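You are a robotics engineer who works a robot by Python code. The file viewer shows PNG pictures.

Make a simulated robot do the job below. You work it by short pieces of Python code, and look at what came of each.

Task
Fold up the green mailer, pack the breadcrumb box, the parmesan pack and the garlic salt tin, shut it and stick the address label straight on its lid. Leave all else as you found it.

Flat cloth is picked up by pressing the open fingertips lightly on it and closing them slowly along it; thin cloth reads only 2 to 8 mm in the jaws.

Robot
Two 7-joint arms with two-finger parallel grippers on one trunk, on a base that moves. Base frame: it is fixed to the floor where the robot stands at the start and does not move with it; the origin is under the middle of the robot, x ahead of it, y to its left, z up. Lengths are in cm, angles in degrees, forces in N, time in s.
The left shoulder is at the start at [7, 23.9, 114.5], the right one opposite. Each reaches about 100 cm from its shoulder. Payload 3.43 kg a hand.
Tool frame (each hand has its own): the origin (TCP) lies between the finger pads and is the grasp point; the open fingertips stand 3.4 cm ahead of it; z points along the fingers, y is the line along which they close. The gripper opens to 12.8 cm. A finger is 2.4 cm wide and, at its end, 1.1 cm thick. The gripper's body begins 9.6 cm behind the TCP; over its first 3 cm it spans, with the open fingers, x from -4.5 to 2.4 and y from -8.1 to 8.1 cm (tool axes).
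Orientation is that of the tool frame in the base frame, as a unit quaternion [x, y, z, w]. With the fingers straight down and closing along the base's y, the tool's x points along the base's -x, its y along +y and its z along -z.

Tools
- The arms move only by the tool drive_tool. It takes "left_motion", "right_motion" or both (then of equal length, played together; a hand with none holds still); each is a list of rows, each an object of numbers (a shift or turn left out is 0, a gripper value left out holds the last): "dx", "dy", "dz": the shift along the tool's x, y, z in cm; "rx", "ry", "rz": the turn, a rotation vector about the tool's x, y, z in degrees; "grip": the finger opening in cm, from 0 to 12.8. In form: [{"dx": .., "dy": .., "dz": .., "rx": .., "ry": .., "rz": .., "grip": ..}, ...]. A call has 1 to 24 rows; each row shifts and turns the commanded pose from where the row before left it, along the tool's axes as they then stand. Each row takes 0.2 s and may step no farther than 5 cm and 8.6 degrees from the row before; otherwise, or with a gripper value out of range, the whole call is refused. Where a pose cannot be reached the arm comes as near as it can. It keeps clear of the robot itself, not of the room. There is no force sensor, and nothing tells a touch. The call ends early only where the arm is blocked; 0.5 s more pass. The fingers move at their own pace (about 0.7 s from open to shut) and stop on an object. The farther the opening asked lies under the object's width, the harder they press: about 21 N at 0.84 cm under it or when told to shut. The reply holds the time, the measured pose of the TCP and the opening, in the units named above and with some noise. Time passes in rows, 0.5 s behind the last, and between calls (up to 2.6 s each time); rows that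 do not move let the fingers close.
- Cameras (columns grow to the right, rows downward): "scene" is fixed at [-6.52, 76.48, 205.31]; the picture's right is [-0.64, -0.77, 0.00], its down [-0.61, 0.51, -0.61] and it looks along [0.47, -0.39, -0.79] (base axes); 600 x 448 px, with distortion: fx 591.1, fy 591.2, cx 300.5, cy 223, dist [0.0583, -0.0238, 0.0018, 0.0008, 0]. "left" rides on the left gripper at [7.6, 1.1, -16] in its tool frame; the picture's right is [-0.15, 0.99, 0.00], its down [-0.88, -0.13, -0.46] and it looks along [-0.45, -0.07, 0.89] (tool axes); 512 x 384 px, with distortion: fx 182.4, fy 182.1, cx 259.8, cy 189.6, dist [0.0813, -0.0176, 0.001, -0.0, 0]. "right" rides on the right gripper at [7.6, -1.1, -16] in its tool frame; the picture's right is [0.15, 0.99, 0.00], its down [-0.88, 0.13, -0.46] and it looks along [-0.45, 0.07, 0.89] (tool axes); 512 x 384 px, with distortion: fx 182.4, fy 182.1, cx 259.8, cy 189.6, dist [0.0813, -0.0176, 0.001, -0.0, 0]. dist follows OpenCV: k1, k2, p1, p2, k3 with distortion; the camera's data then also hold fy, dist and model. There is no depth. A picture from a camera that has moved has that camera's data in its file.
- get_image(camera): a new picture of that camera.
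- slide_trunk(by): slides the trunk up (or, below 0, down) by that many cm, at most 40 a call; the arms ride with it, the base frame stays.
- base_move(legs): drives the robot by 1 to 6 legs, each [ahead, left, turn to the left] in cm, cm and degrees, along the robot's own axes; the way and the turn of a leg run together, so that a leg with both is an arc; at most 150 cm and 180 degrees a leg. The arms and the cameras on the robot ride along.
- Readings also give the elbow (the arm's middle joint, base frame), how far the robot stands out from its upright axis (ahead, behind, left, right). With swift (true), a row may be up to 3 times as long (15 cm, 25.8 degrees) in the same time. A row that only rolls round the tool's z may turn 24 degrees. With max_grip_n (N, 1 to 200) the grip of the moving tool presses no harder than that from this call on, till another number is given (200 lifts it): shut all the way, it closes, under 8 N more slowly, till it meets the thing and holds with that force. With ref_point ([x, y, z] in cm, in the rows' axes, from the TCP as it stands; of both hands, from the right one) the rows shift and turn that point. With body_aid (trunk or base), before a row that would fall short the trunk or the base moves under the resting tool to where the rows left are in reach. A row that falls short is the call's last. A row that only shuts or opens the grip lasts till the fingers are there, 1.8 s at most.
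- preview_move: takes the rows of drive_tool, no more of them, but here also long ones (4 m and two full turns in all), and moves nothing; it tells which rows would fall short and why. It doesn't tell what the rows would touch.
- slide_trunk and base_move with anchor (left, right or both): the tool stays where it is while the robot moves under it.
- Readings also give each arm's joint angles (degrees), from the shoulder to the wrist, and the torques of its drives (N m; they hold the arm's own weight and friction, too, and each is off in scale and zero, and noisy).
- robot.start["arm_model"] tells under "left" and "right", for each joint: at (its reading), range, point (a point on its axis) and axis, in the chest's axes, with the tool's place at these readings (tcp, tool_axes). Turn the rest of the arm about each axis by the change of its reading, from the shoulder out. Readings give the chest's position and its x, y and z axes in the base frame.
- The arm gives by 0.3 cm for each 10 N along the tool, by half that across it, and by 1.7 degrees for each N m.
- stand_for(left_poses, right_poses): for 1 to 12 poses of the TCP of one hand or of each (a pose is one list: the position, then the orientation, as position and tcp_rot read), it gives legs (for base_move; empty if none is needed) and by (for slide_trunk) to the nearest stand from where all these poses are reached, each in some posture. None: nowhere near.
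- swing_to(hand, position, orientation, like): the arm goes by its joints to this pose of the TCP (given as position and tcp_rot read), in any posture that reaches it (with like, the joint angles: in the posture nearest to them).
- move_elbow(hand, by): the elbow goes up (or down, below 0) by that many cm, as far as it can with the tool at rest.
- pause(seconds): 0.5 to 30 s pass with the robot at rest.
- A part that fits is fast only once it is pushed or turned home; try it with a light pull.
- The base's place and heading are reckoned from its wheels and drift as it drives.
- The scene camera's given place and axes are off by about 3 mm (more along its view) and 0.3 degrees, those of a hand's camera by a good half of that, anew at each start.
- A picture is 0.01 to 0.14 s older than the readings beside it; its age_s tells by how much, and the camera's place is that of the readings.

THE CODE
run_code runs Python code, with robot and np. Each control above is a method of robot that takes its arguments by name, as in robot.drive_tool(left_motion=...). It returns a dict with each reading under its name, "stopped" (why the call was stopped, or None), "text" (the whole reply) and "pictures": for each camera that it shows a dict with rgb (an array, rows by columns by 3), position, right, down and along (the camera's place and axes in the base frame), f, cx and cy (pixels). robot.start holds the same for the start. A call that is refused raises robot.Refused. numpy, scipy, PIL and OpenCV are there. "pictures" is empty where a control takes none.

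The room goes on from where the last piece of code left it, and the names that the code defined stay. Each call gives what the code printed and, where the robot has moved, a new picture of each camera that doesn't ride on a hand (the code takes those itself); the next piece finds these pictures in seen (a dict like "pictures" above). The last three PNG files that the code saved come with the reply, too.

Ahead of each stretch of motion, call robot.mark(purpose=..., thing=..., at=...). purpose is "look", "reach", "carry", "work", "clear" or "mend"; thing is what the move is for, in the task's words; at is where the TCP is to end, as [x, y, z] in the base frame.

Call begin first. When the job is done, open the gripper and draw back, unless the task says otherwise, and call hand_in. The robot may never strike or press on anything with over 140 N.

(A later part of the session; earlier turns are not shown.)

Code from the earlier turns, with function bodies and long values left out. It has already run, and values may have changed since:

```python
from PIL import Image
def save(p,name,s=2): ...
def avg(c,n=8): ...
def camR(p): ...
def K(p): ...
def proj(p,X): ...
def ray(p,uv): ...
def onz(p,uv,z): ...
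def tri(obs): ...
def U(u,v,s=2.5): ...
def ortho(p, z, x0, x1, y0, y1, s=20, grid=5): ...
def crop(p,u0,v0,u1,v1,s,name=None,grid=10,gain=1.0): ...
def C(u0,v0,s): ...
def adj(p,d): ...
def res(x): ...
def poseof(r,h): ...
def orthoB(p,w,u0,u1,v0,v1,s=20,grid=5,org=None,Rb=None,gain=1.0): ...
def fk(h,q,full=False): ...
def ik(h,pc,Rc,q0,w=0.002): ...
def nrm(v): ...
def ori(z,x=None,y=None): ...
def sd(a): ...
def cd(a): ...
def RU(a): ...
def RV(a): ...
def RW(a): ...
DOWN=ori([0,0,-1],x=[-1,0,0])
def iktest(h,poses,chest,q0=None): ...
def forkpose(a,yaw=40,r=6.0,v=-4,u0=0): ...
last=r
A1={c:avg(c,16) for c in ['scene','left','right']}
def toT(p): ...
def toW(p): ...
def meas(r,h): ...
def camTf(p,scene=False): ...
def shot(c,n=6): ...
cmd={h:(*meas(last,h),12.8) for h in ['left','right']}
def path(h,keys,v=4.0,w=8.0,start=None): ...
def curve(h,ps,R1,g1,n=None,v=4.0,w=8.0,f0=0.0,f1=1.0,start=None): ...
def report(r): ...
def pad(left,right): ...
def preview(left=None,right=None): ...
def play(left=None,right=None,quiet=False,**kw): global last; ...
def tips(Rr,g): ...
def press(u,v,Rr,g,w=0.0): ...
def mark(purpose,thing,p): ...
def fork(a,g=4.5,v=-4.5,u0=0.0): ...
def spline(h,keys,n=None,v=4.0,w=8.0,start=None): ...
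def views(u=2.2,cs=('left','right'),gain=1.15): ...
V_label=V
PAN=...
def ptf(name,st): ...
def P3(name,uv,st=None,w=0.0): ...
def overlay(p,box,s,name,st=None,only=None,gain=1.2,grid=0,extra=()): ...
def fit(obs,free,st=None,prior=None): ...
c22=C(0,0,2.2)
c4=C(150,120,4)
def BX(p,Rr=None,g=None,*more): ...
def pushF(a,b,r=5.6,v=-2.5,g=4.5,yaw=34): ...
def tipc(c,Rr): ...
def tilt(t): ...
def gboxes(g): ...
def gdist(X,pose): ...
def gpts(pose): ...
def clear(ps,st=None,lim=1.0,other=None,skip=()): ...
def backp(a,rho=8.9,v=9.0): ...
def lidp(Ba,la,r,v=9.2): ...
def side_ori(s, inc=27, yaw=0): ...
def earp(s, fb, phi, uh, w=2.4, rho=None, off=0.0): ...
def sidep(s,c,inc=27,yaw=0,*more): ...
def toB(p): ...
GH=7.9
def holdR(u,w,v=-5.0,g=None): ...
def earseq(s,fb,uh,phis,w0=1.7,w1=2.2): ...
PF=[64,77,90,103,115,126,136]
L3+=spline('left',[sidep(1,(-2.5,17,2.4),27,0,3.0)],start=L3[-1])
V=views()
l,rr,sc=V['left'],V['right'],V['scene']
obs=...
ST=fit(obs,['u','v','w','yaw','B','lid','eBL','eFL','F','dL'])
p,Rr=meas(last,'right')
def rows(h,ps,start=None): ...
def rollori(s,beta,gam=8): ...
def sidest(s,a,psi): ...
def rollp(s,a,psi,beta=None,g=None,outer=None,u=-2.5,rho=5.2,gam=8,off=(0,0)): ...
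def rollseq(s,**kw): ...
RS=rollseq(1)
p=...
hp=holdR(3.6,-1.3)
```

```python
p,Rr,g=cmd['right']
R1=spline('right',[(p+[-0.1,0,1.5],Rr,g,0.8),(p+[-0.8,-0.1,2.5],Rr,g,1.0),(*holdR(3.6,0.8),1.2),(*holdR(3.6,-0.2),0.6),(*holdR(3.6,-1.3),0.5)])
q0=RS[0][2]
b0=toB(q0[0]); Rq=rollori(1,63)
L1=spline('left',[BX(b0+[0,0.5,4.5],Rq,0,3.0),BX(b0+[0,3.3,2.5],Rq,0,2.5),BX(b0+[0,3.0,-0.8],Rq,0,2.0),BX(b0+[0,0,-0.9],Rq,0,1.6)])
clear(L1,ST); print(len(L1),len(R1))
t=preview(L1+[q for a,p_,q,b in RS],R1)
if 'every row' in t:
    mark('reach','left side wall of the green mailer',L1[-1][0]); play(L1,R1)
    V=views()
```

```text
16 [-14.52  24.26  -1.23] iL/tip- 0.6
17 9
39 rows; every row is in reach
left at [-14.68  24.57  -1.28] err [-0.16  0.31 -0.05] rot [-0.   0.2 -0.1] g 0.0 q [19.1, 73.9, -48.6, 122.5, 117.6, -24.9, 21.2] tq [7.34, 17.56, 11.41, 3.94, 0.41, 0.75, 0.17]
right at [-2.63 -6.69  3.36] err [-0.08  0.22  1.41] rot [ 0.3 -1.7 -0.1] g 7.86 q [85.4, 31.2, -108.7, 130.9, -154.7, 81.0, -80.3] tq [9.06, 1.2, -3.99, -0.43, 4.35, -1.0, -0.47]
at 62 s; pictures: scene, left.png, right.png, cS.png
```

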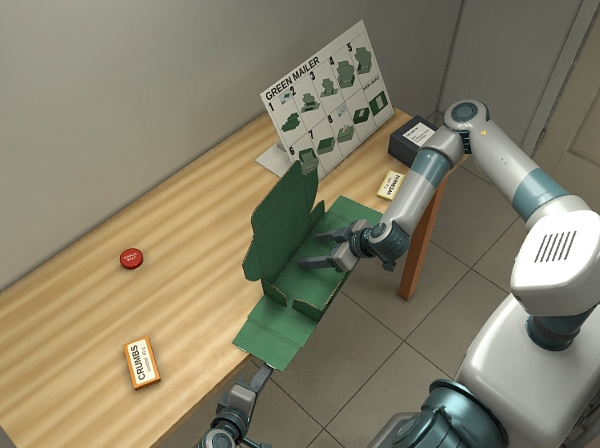

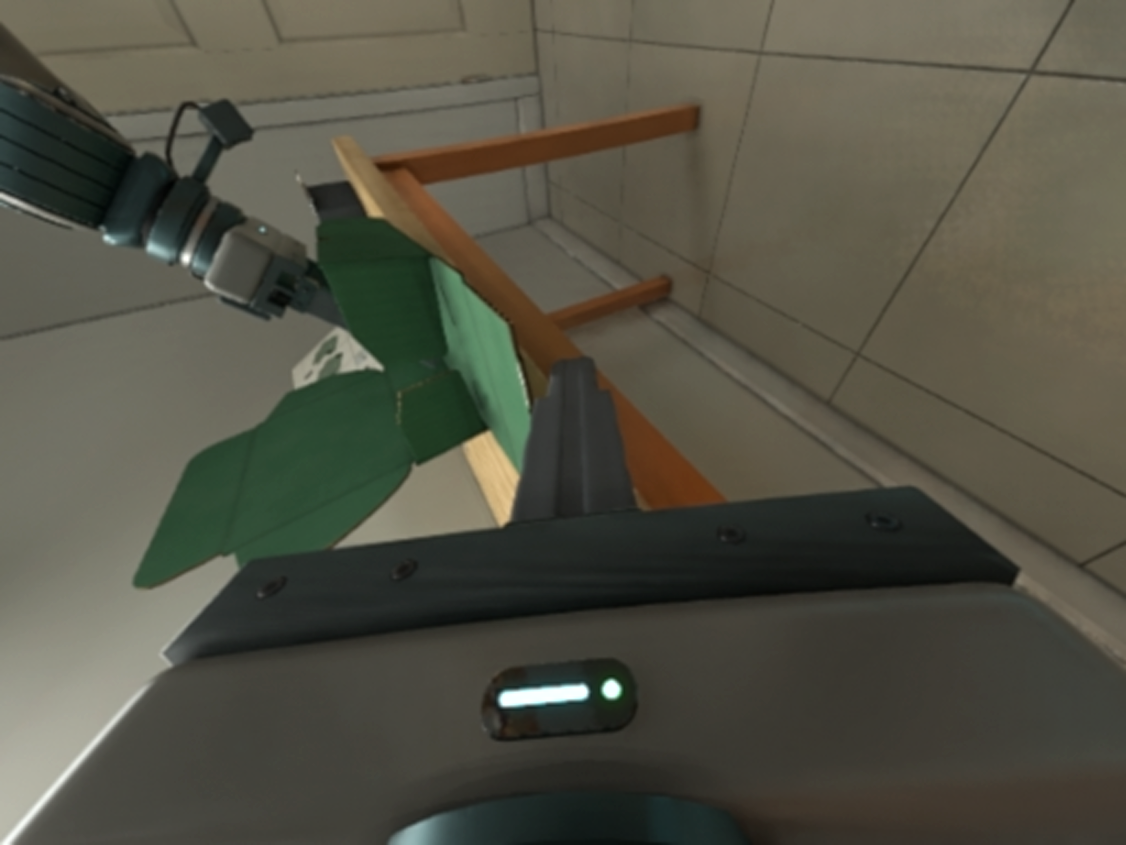

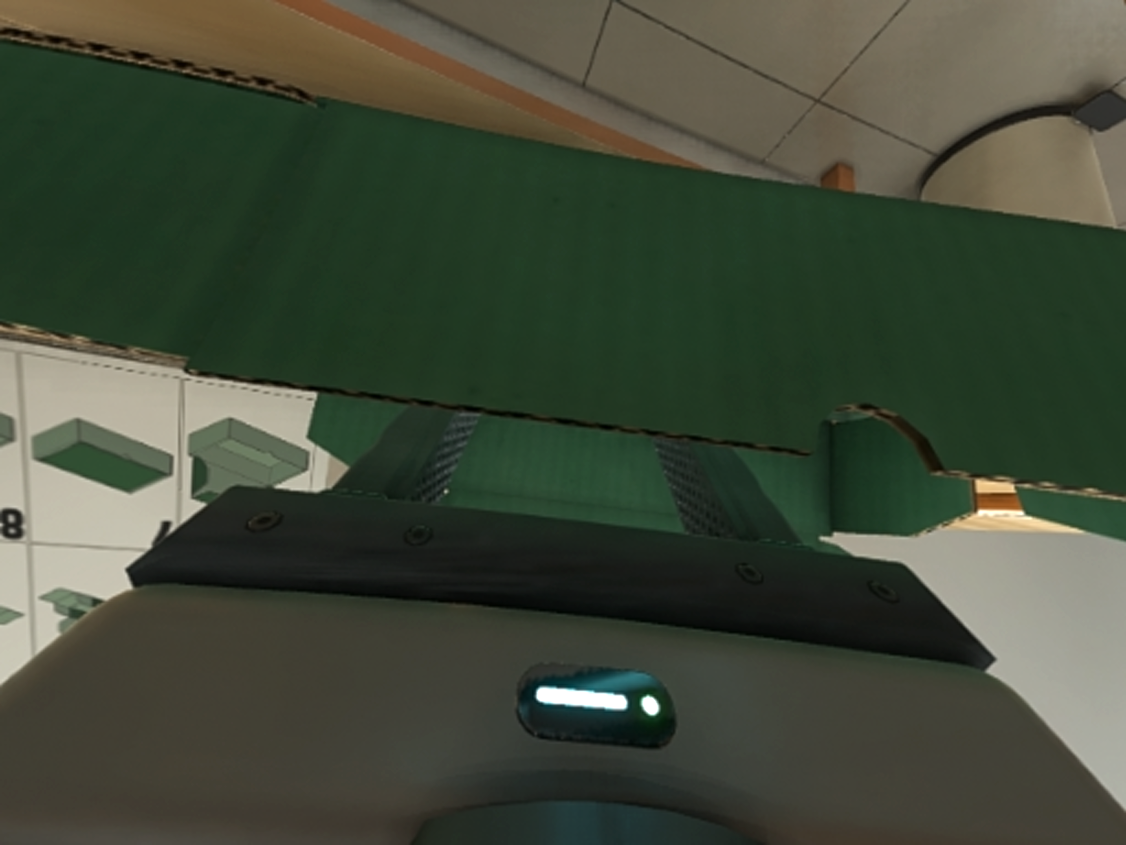

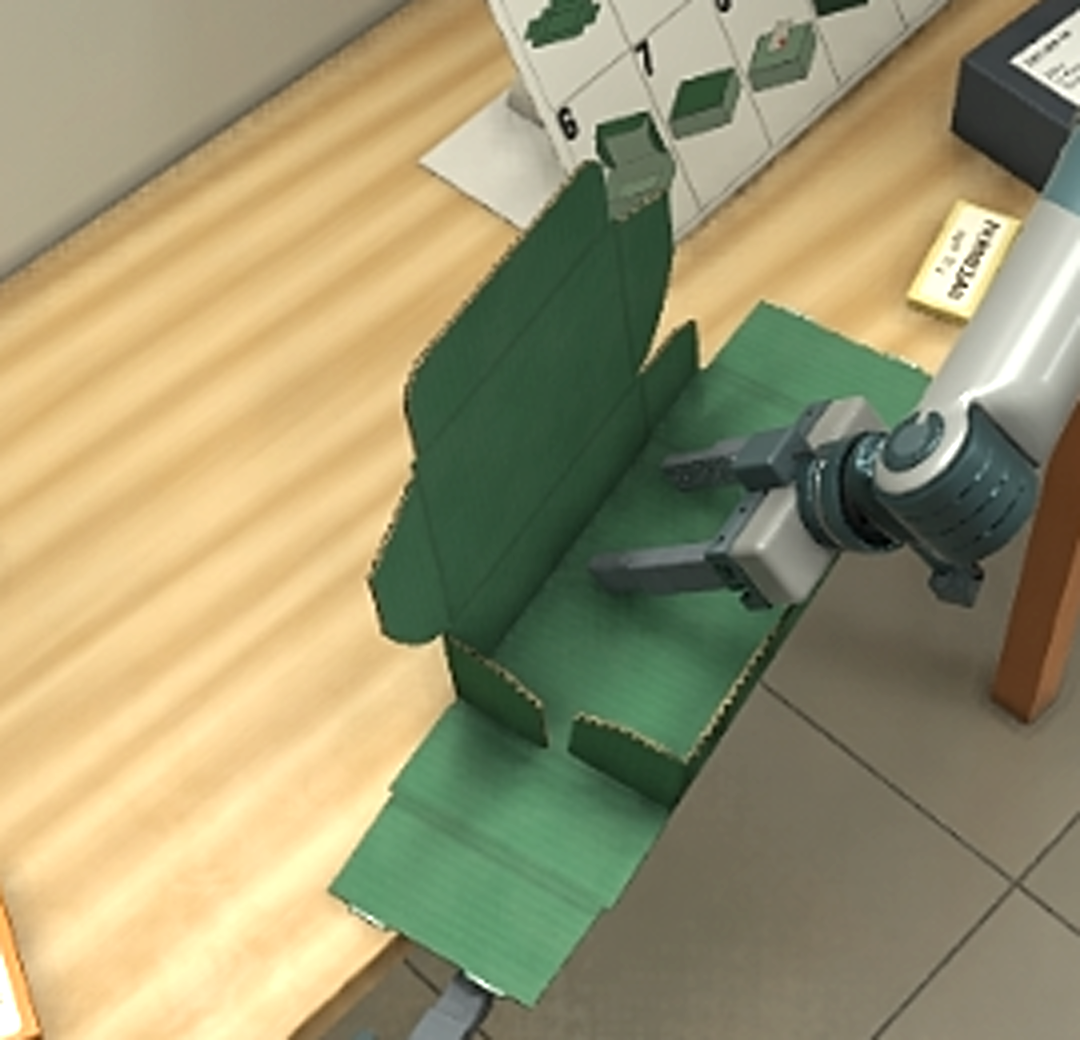

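```python
p,Rr,g=cmd['left']; cmd['left']=(p+[-0.2,0.22,0.0],Rr,g)
ST['B']=84
Lp=[q for a,p_,q,b in RS[:14]]
mark('work','left side wall of the green mailer',Lp[-1][0]); play(Lp,None)
V=views()
overlay(V['left'],(120,60,380,280),5,'left.png',st=sidest(1,90,84),only=['oL','sL','iL','floor','F']);
```

```text
left at [-10.82   8.01   9.02] err [ 0.17 -0.16  0.22] rot [-0.4 -0.2  0.2] g 5.91 q [60.2, 44.3, -61.4, 134.4, 67.3, -73.2, 97.8] tq [13.21, 2.87, 10.28, 1.84, -0.04, 0.87, 0.18]
right at [-2.61 -6.73  3.36] err [-0.06  0.19  1.41] rot [ 0.3 -1.8 -0.1] g 7.86 q [85.5, 31.2, -108.7, 131.0, -154.7, 81.2, -80.3] tq [9.2, 0.77, -3.77, -0.08, 4.36, -1.12, -0.49]
at 65 s; pictures: scene, right.png, cS.png, left.png
```

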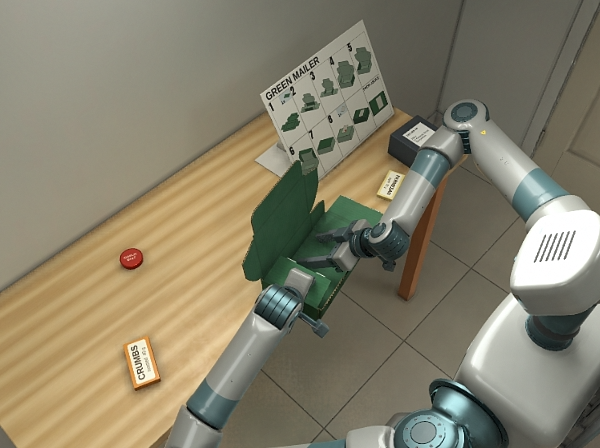

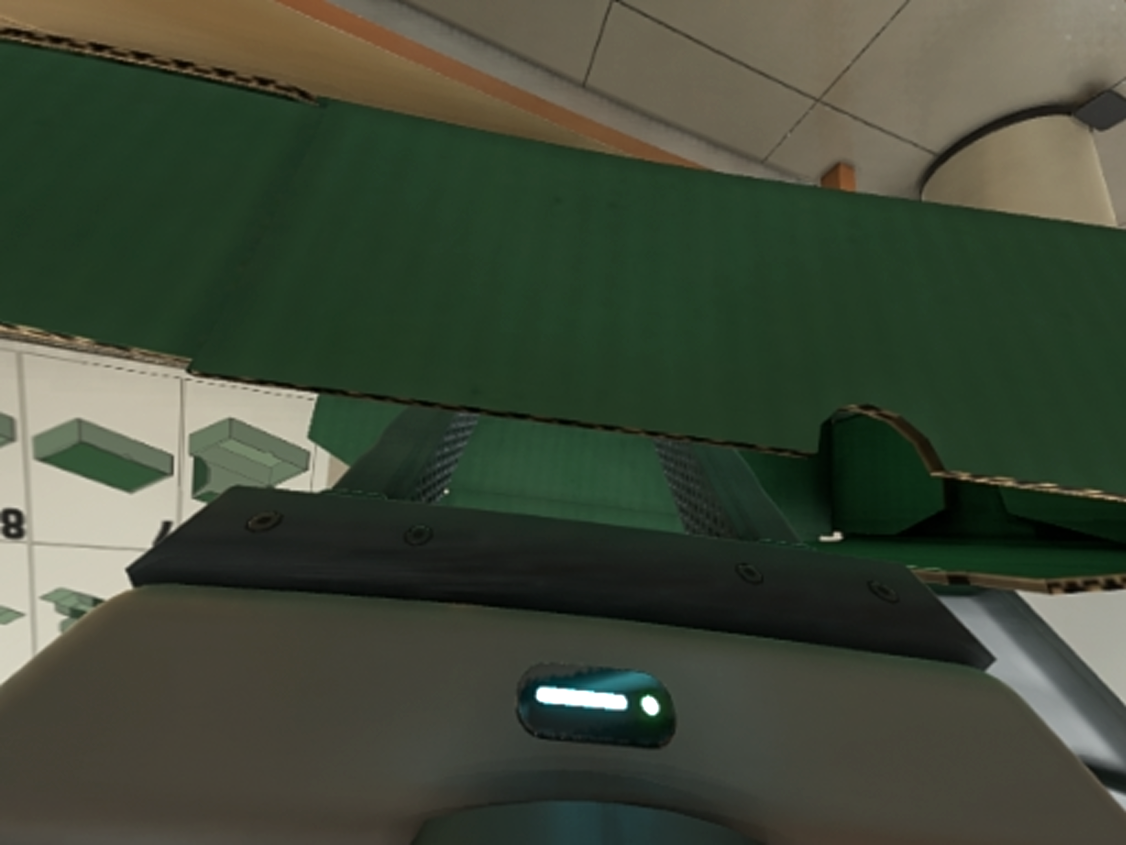

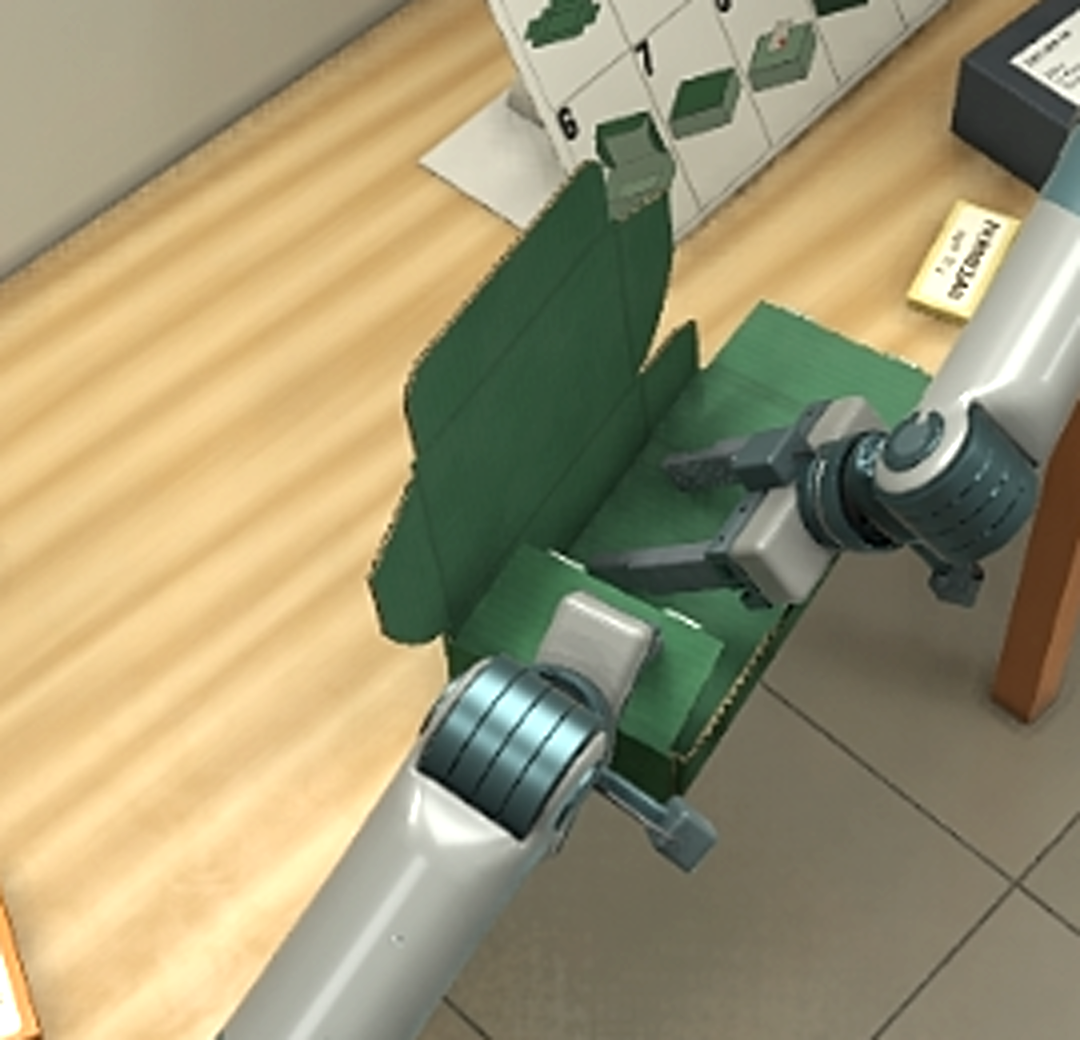

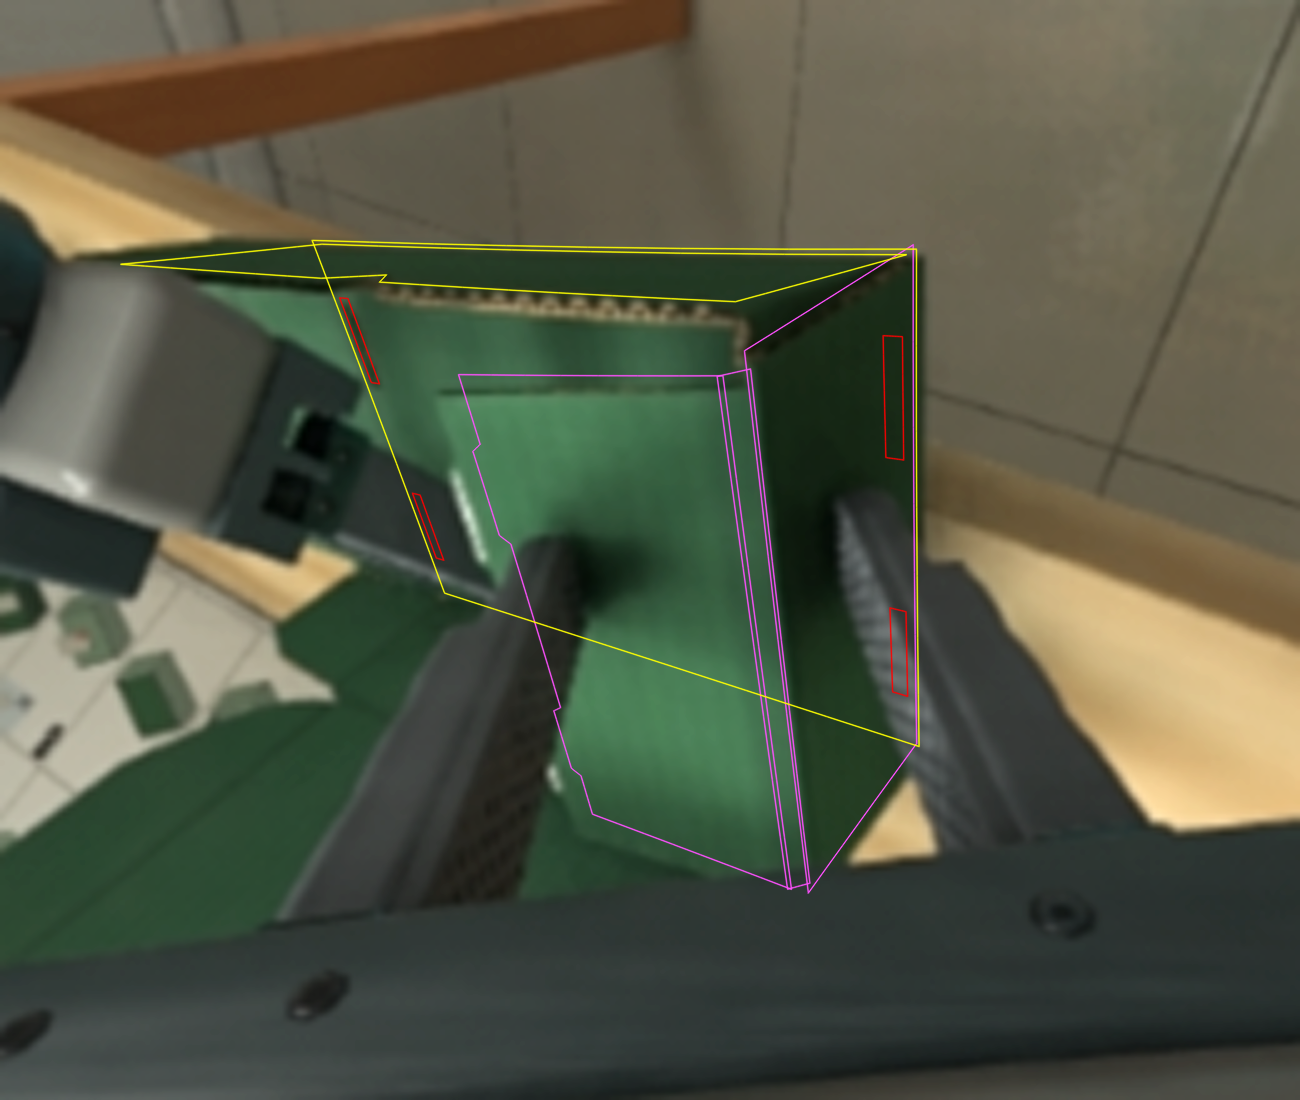

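```python
Lp=[q for a,p_,q,b in RS[14:]]
Rv=rollori(1,0)
pe=toB(Lp[-1][0]); pe[1]=11.25; pe[2]=6.0
Lp+=[BX(pe,Rv,0.9),BX(pe,Rv,0.0),BX(pe,Rv,0.0),BX(pe,Rv,0.0)]
mark('work','left side wall of the green mailer',Lp[-1][0]); play(Lp,None)
V=views()
crop(V['left'],150,60,380,260,5.5,'left.png',grid=0,gain=1.6);
```

```text
left at [-10.92   7.39   7.15] err [ 0.01 -0.5   1.15] rot [-0.7 -0.5  0.3] g 1.79 q [80.5, 26.3, -81.2, 123.0, 77.0, -100.1, 107.0] tq [8.19, 1.47, -0.13, 1.2, 1.0, -0.42, -0.11]
right at [-2.6  -6.84  3.25] err [-0.06  0.08  1.3 ] rot [ 0.3 -1.8 -0.1] g 7.86 q [85.5, 31.2, -108.7, 130.9, -154.5, 81.1, -80.4] tq [9.88, 1.08, -3.56, -0.11, 4.47, -0.85, -0.45]
at 67 s; pictures: scene, right.png, cS.png, left.png
```

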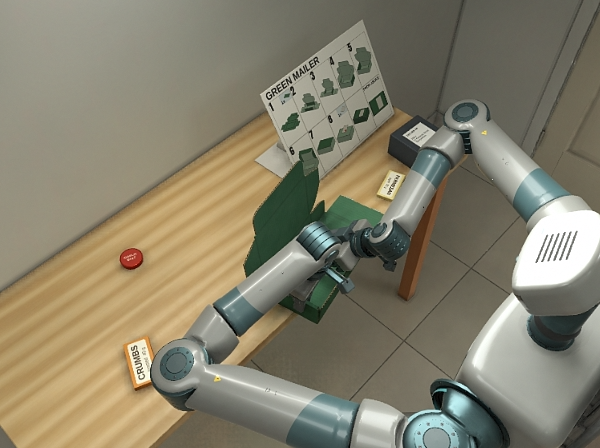

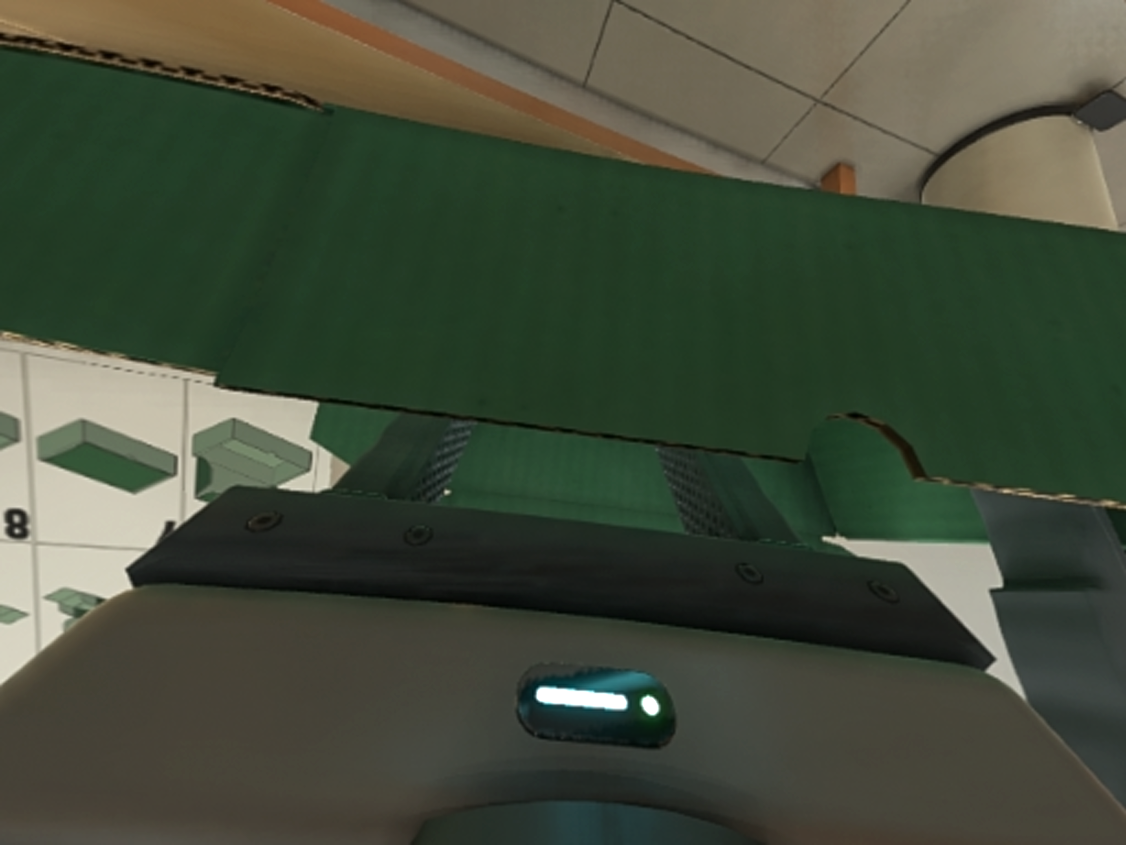

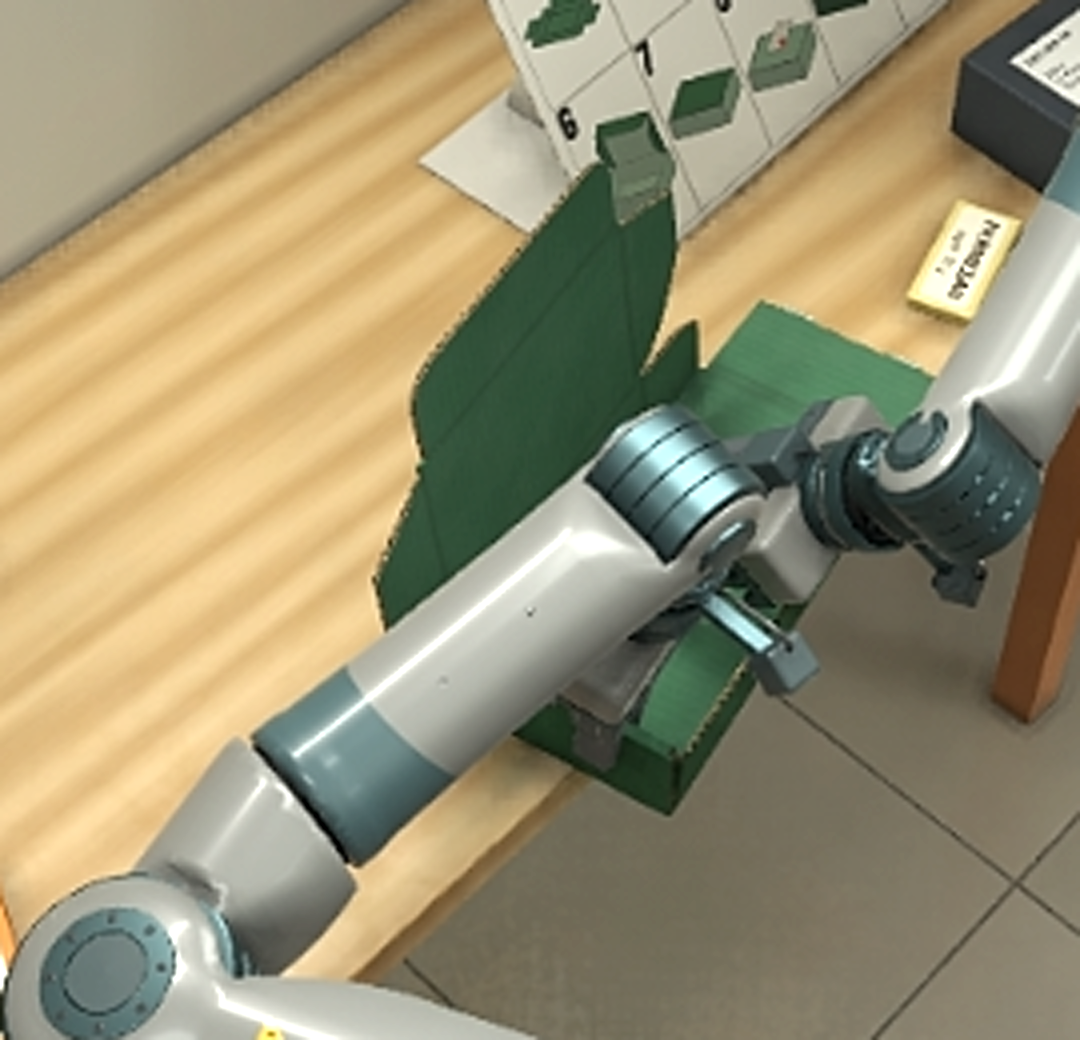

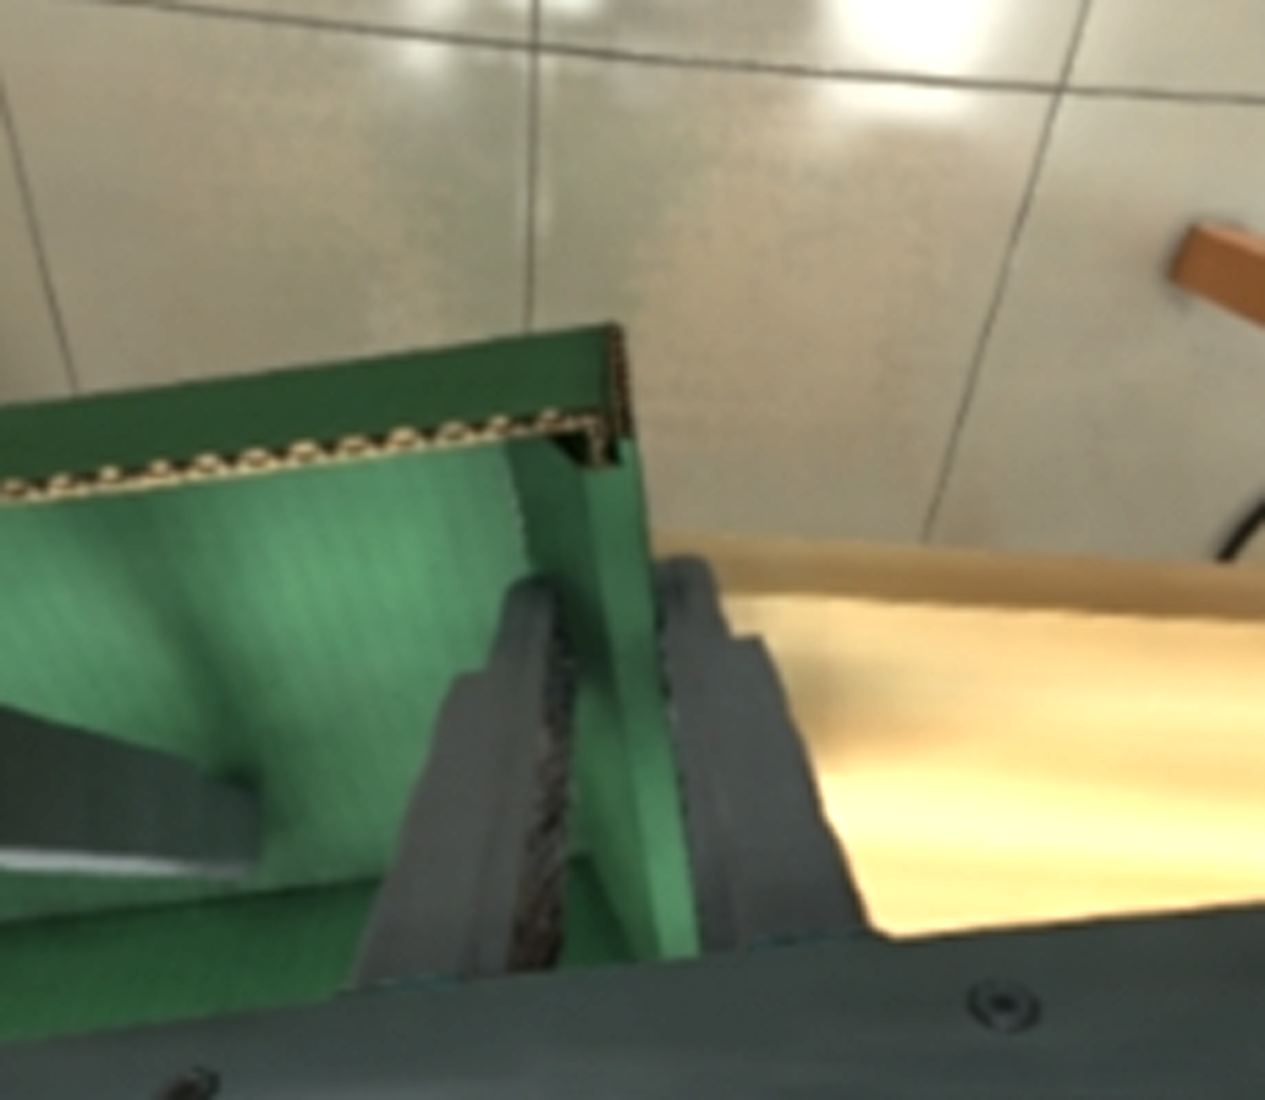

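```python
pe2=pe.copy(); pe2[2]=7.45; pe2[1]=11.15
Lp=path('left',[(*BX(pe2,Rv,0.0),0.5)]); Lp+=[Lp[-1]]*2
mark('work','left side wall of the green mailer',Lp[-1][0]); play(Lp,None)
V=views()
crop(V['left'],200,90,330,240,8,'left.png',grid=0,gain=1.7); print(toB(meas(last,'left')[0]))
```

```text
left at [-10.9    7.55   6.99] err [ 0.01 -0.24 -0.46] rot [-0.7 -0.3  0.2] g 1.75 q [81.8, 26.5, -83.1, 123.3, 77.5, -98.5, 107.6] tq [18.14, 0.05, 14.25, 1.97, 0.61, -1.01, 0.0]
right at [-2.54 -6.81  3.22] err [0.01 0.1  1.27] rot [ 0.4 -1.6 -0.1] g 7.86 q [85.3, 31.2, -108.8, 131.0, -154.9, 81.2, -80.2] tq [9.01, 0.71, -4.08, -0.7, 4.26, -0.88, -0.41]
[-3.02 10.91  6.99]
at 69 s; pictures: scene, right.png, cS.png, left.png
```

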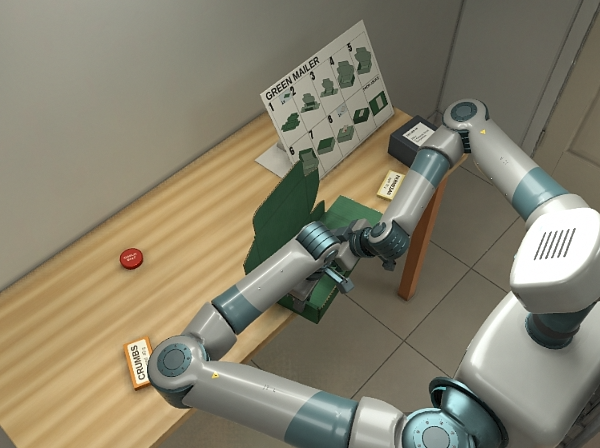

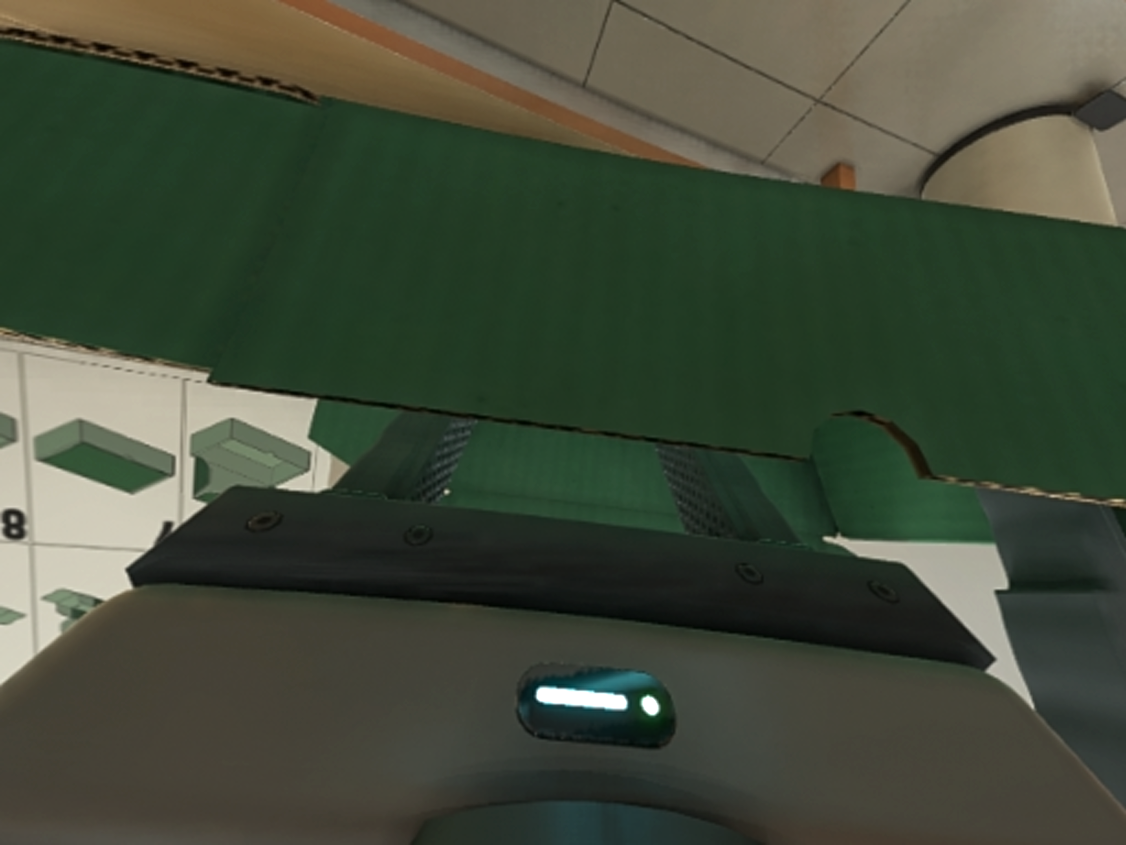

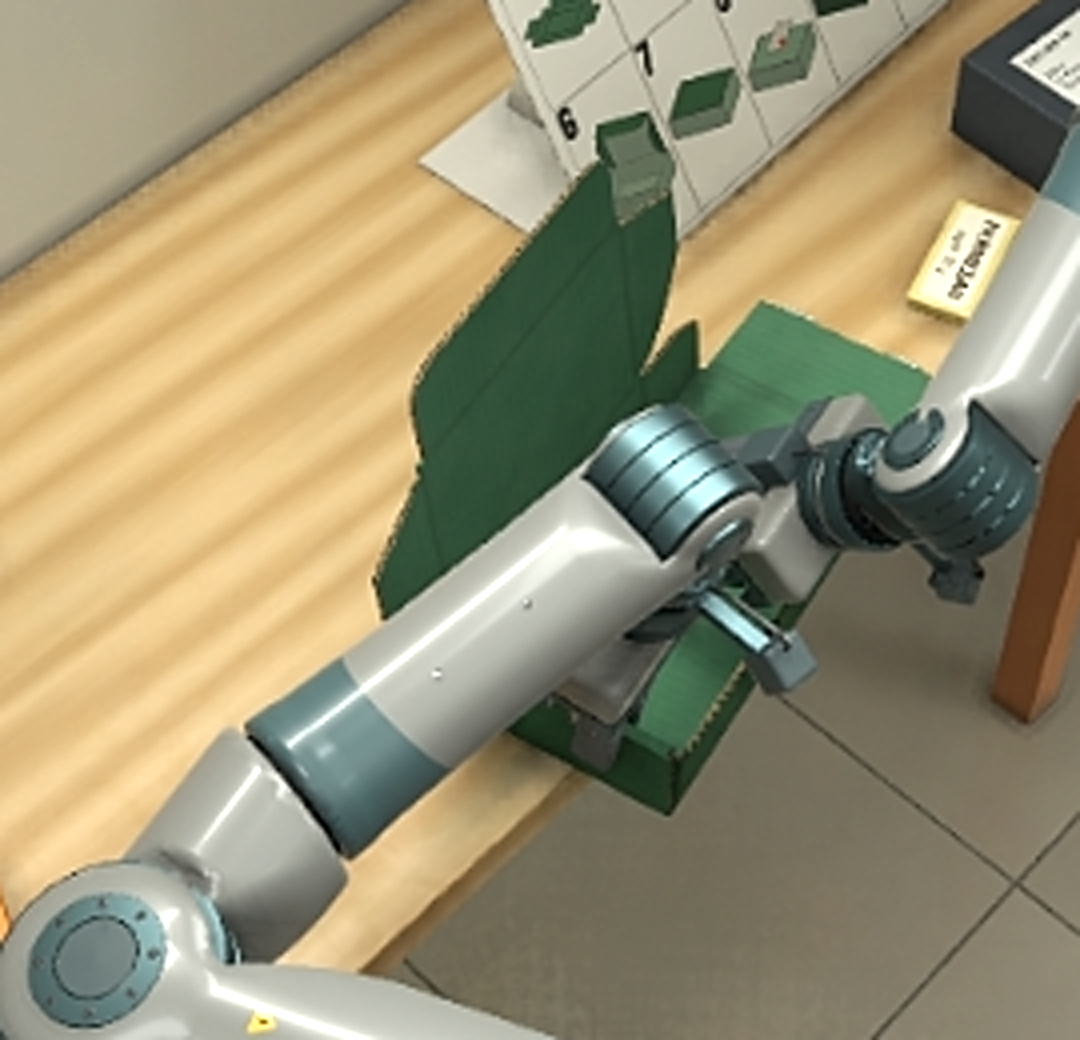

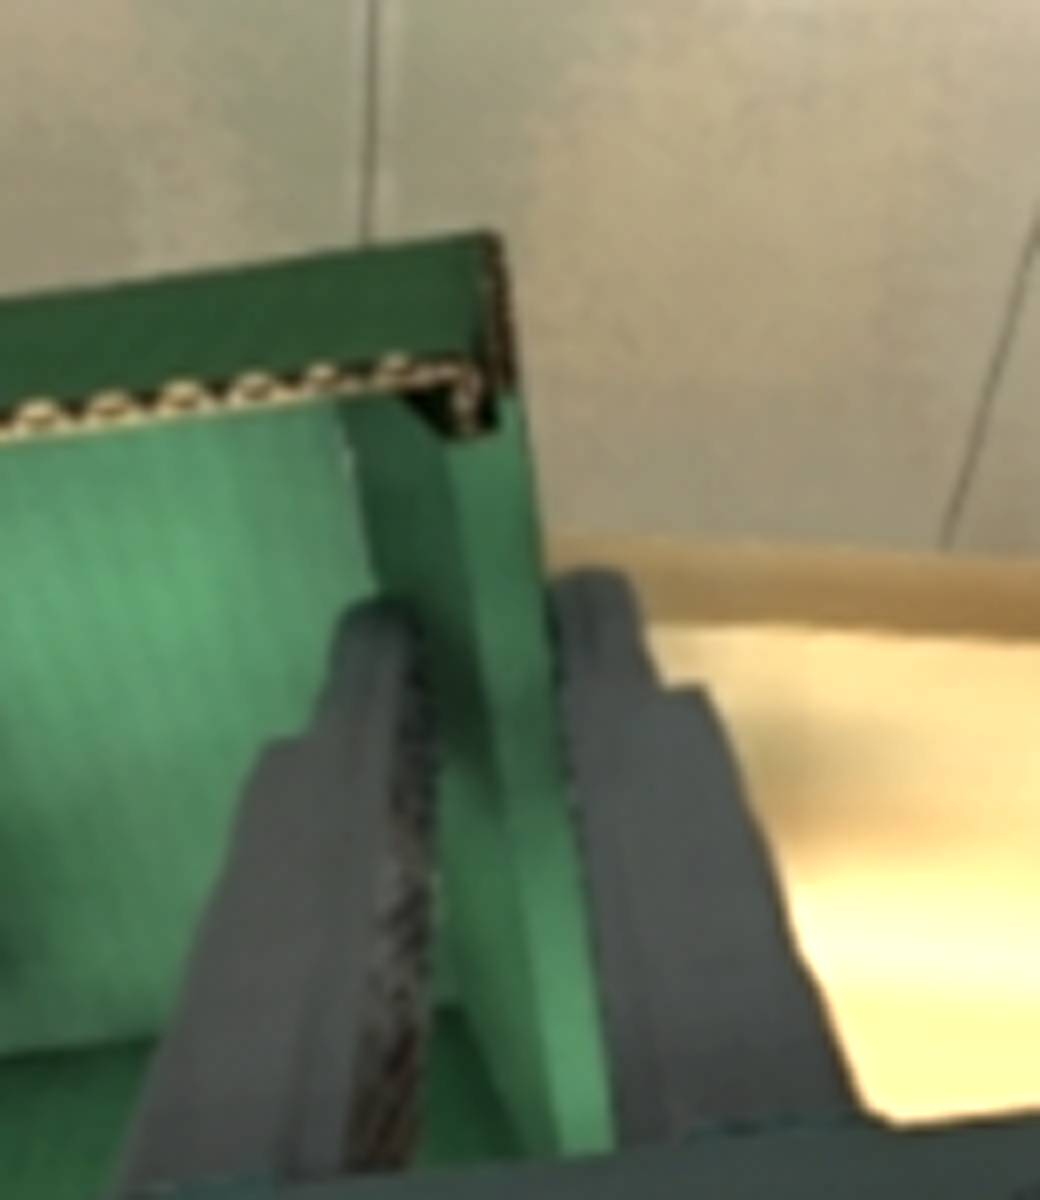

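```python
l=shot('left',20); c8=C(200,90,8)
for n,px,w in[('low edge',(336,402),0),('low edge tab',(350,470),0),('low edge',(378,592),0),('back corner',(466,1008),0),('spine in front',(443,438),6.85),('spine out front',(520,397),6.85),('spine in back',(560,1150),6.85),('spine out back',(612,1150),6.85),('ear top',(468,400),6.5),('outer bottom',(503,232),-0.3),('tri tip',(397,398),5)]:
    print(n,toB(onz(l,c8(*px),w)))
print(toB(l['position']))
p,Rr=meas(last,'left'); print(toB(p+tips(Rr,1.75)))
im=crop(l,225,110,285,200,13,None,grid=0); Image.fromarray((255*(im/255.)**0.55).astype(np.uint8)).save('left.png')
rr=shot('right',20); im=crop(rr,340,170,480,270,9,None,grid=0); Image.fromarray((255*(im/255.)**0.55).astype(np.uint8)).save('right.png')
```

```text
low edge [-5.22  8.97  0.  ]
low edge tab [-4.12  8.96  0.  ]
low edge [-1.97  9.01  0.  ]
back corner [7.54 9.06 0.  ]
spine in front [-7.04 11.    6.85]
spine out front [-7.36 11.87  6.85]
spine in back [ 4.24 10.99  6.85]
spine out back [ 4.36 11.76  6.85]
ear top [-7.29 11.31  6.5 ]
outer bottom [-7.22 11.81 -0.3 ]
tri tip [-6.89 10.41  5.  ]
[-12.77  12.11  21.84]
[[-1.35 10.    3.81]
 [-1.34  8.9   3.82]
 [-1.35 11.75  3.78]
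 [-1.36 12.85  3.77]
 [-3.72  9.99  3.47]
 [-3.72  8.89  3.48]
 [-3.73 11.74  3.44]
 [-3.73 12.84  3.43]]
at 69 s; pictures: left.png, right.png
```

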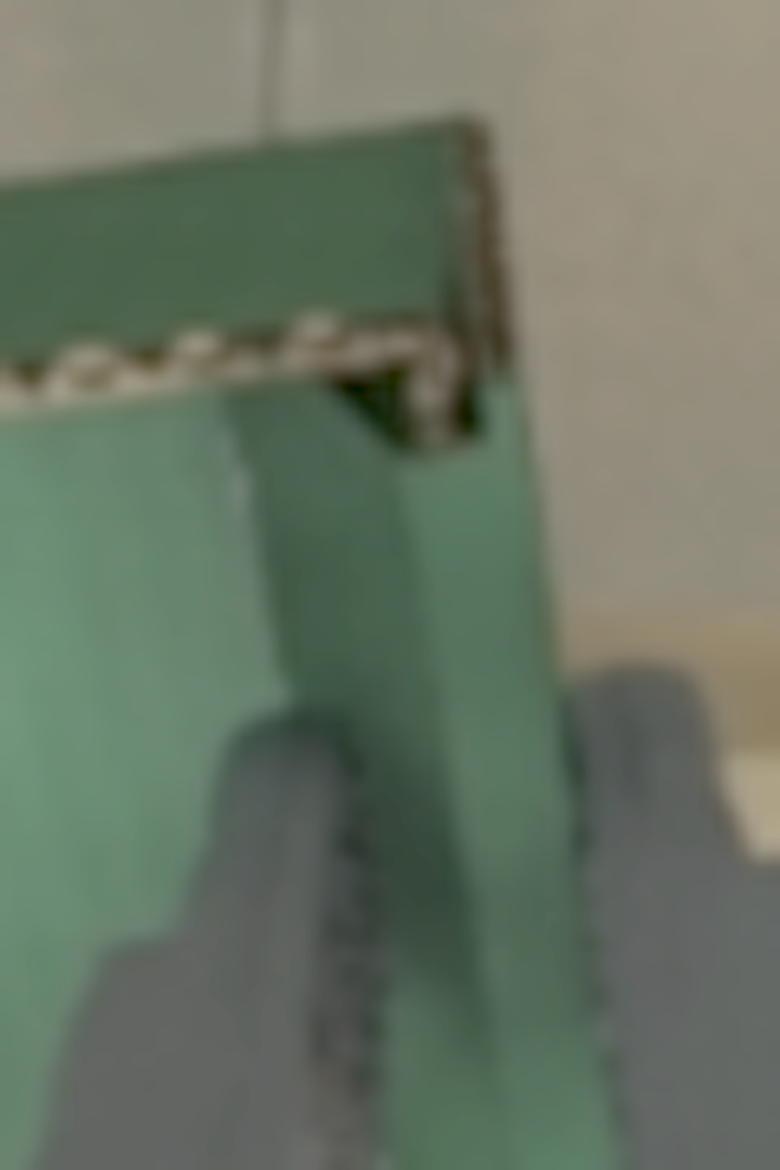

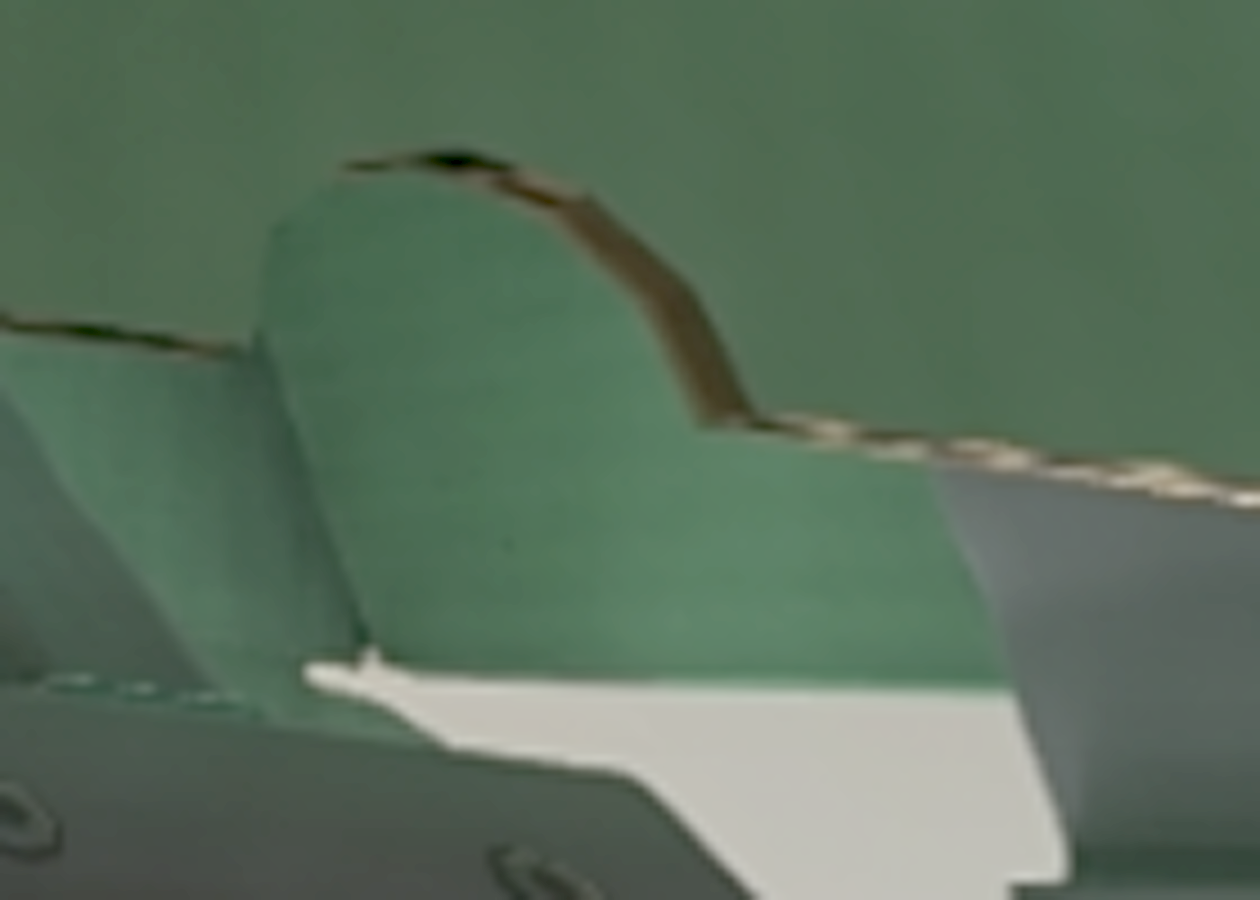

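```python
def onplaneB(p,px,axis,val):
    o=toB(p['position']); d=RW(-ST['yaw']).apply(ray(p,px)); return o+d*(val-o[axis])/d[axis]
c9=C(340,170,9); print(toB(rr['position']))
for px in [(420,673),(700,681),(1000,690)]:
    print([onplaneB(rr,c9(*px),1,v) for v in (10.85,11.0,11.7)])
for px in [(262,345),(310,490),(360,630)]: print('back edge',onplaneB(rr,c9(*px),0,7.0))
print('back wall top',onplaneB(rr,c9(310,672),0,7.9))
crop(A1['right'],60,175,130,260,12,'left.png',grid=0,gain=1.2)
crop(V_label['scene'],200,325,260,365,16,'cS.png',grid=0,gain=1.1);
```

```text
[-14.7   -6.06   8.6 ]
[array([ 6.83, 10.85,  6.82]), array([ 7.02, 11.  ,  6.81]), array([ 7.91, 11.7 ,  6.73])]
[array([ 2.98, 10.85,  6.82]), array([ 3.13, 11.  ,  6.81]), array([ 3.86, 11.7 ,  6.74])]
[array([ 0.12, 10.85,  6.83]), array([ 0.25, 11.  ,  6.81]), array([ 0.86, 11.7 ,  6.74])]
back edge [7.   9.21 2.67]
back edge [7.   9.73 4.6 ]
back edge [ 7.   10.24  6.36]
back wall top [ 7.9  10.17  6.92]
at 69 s; pictures: left.png, cS.png
```

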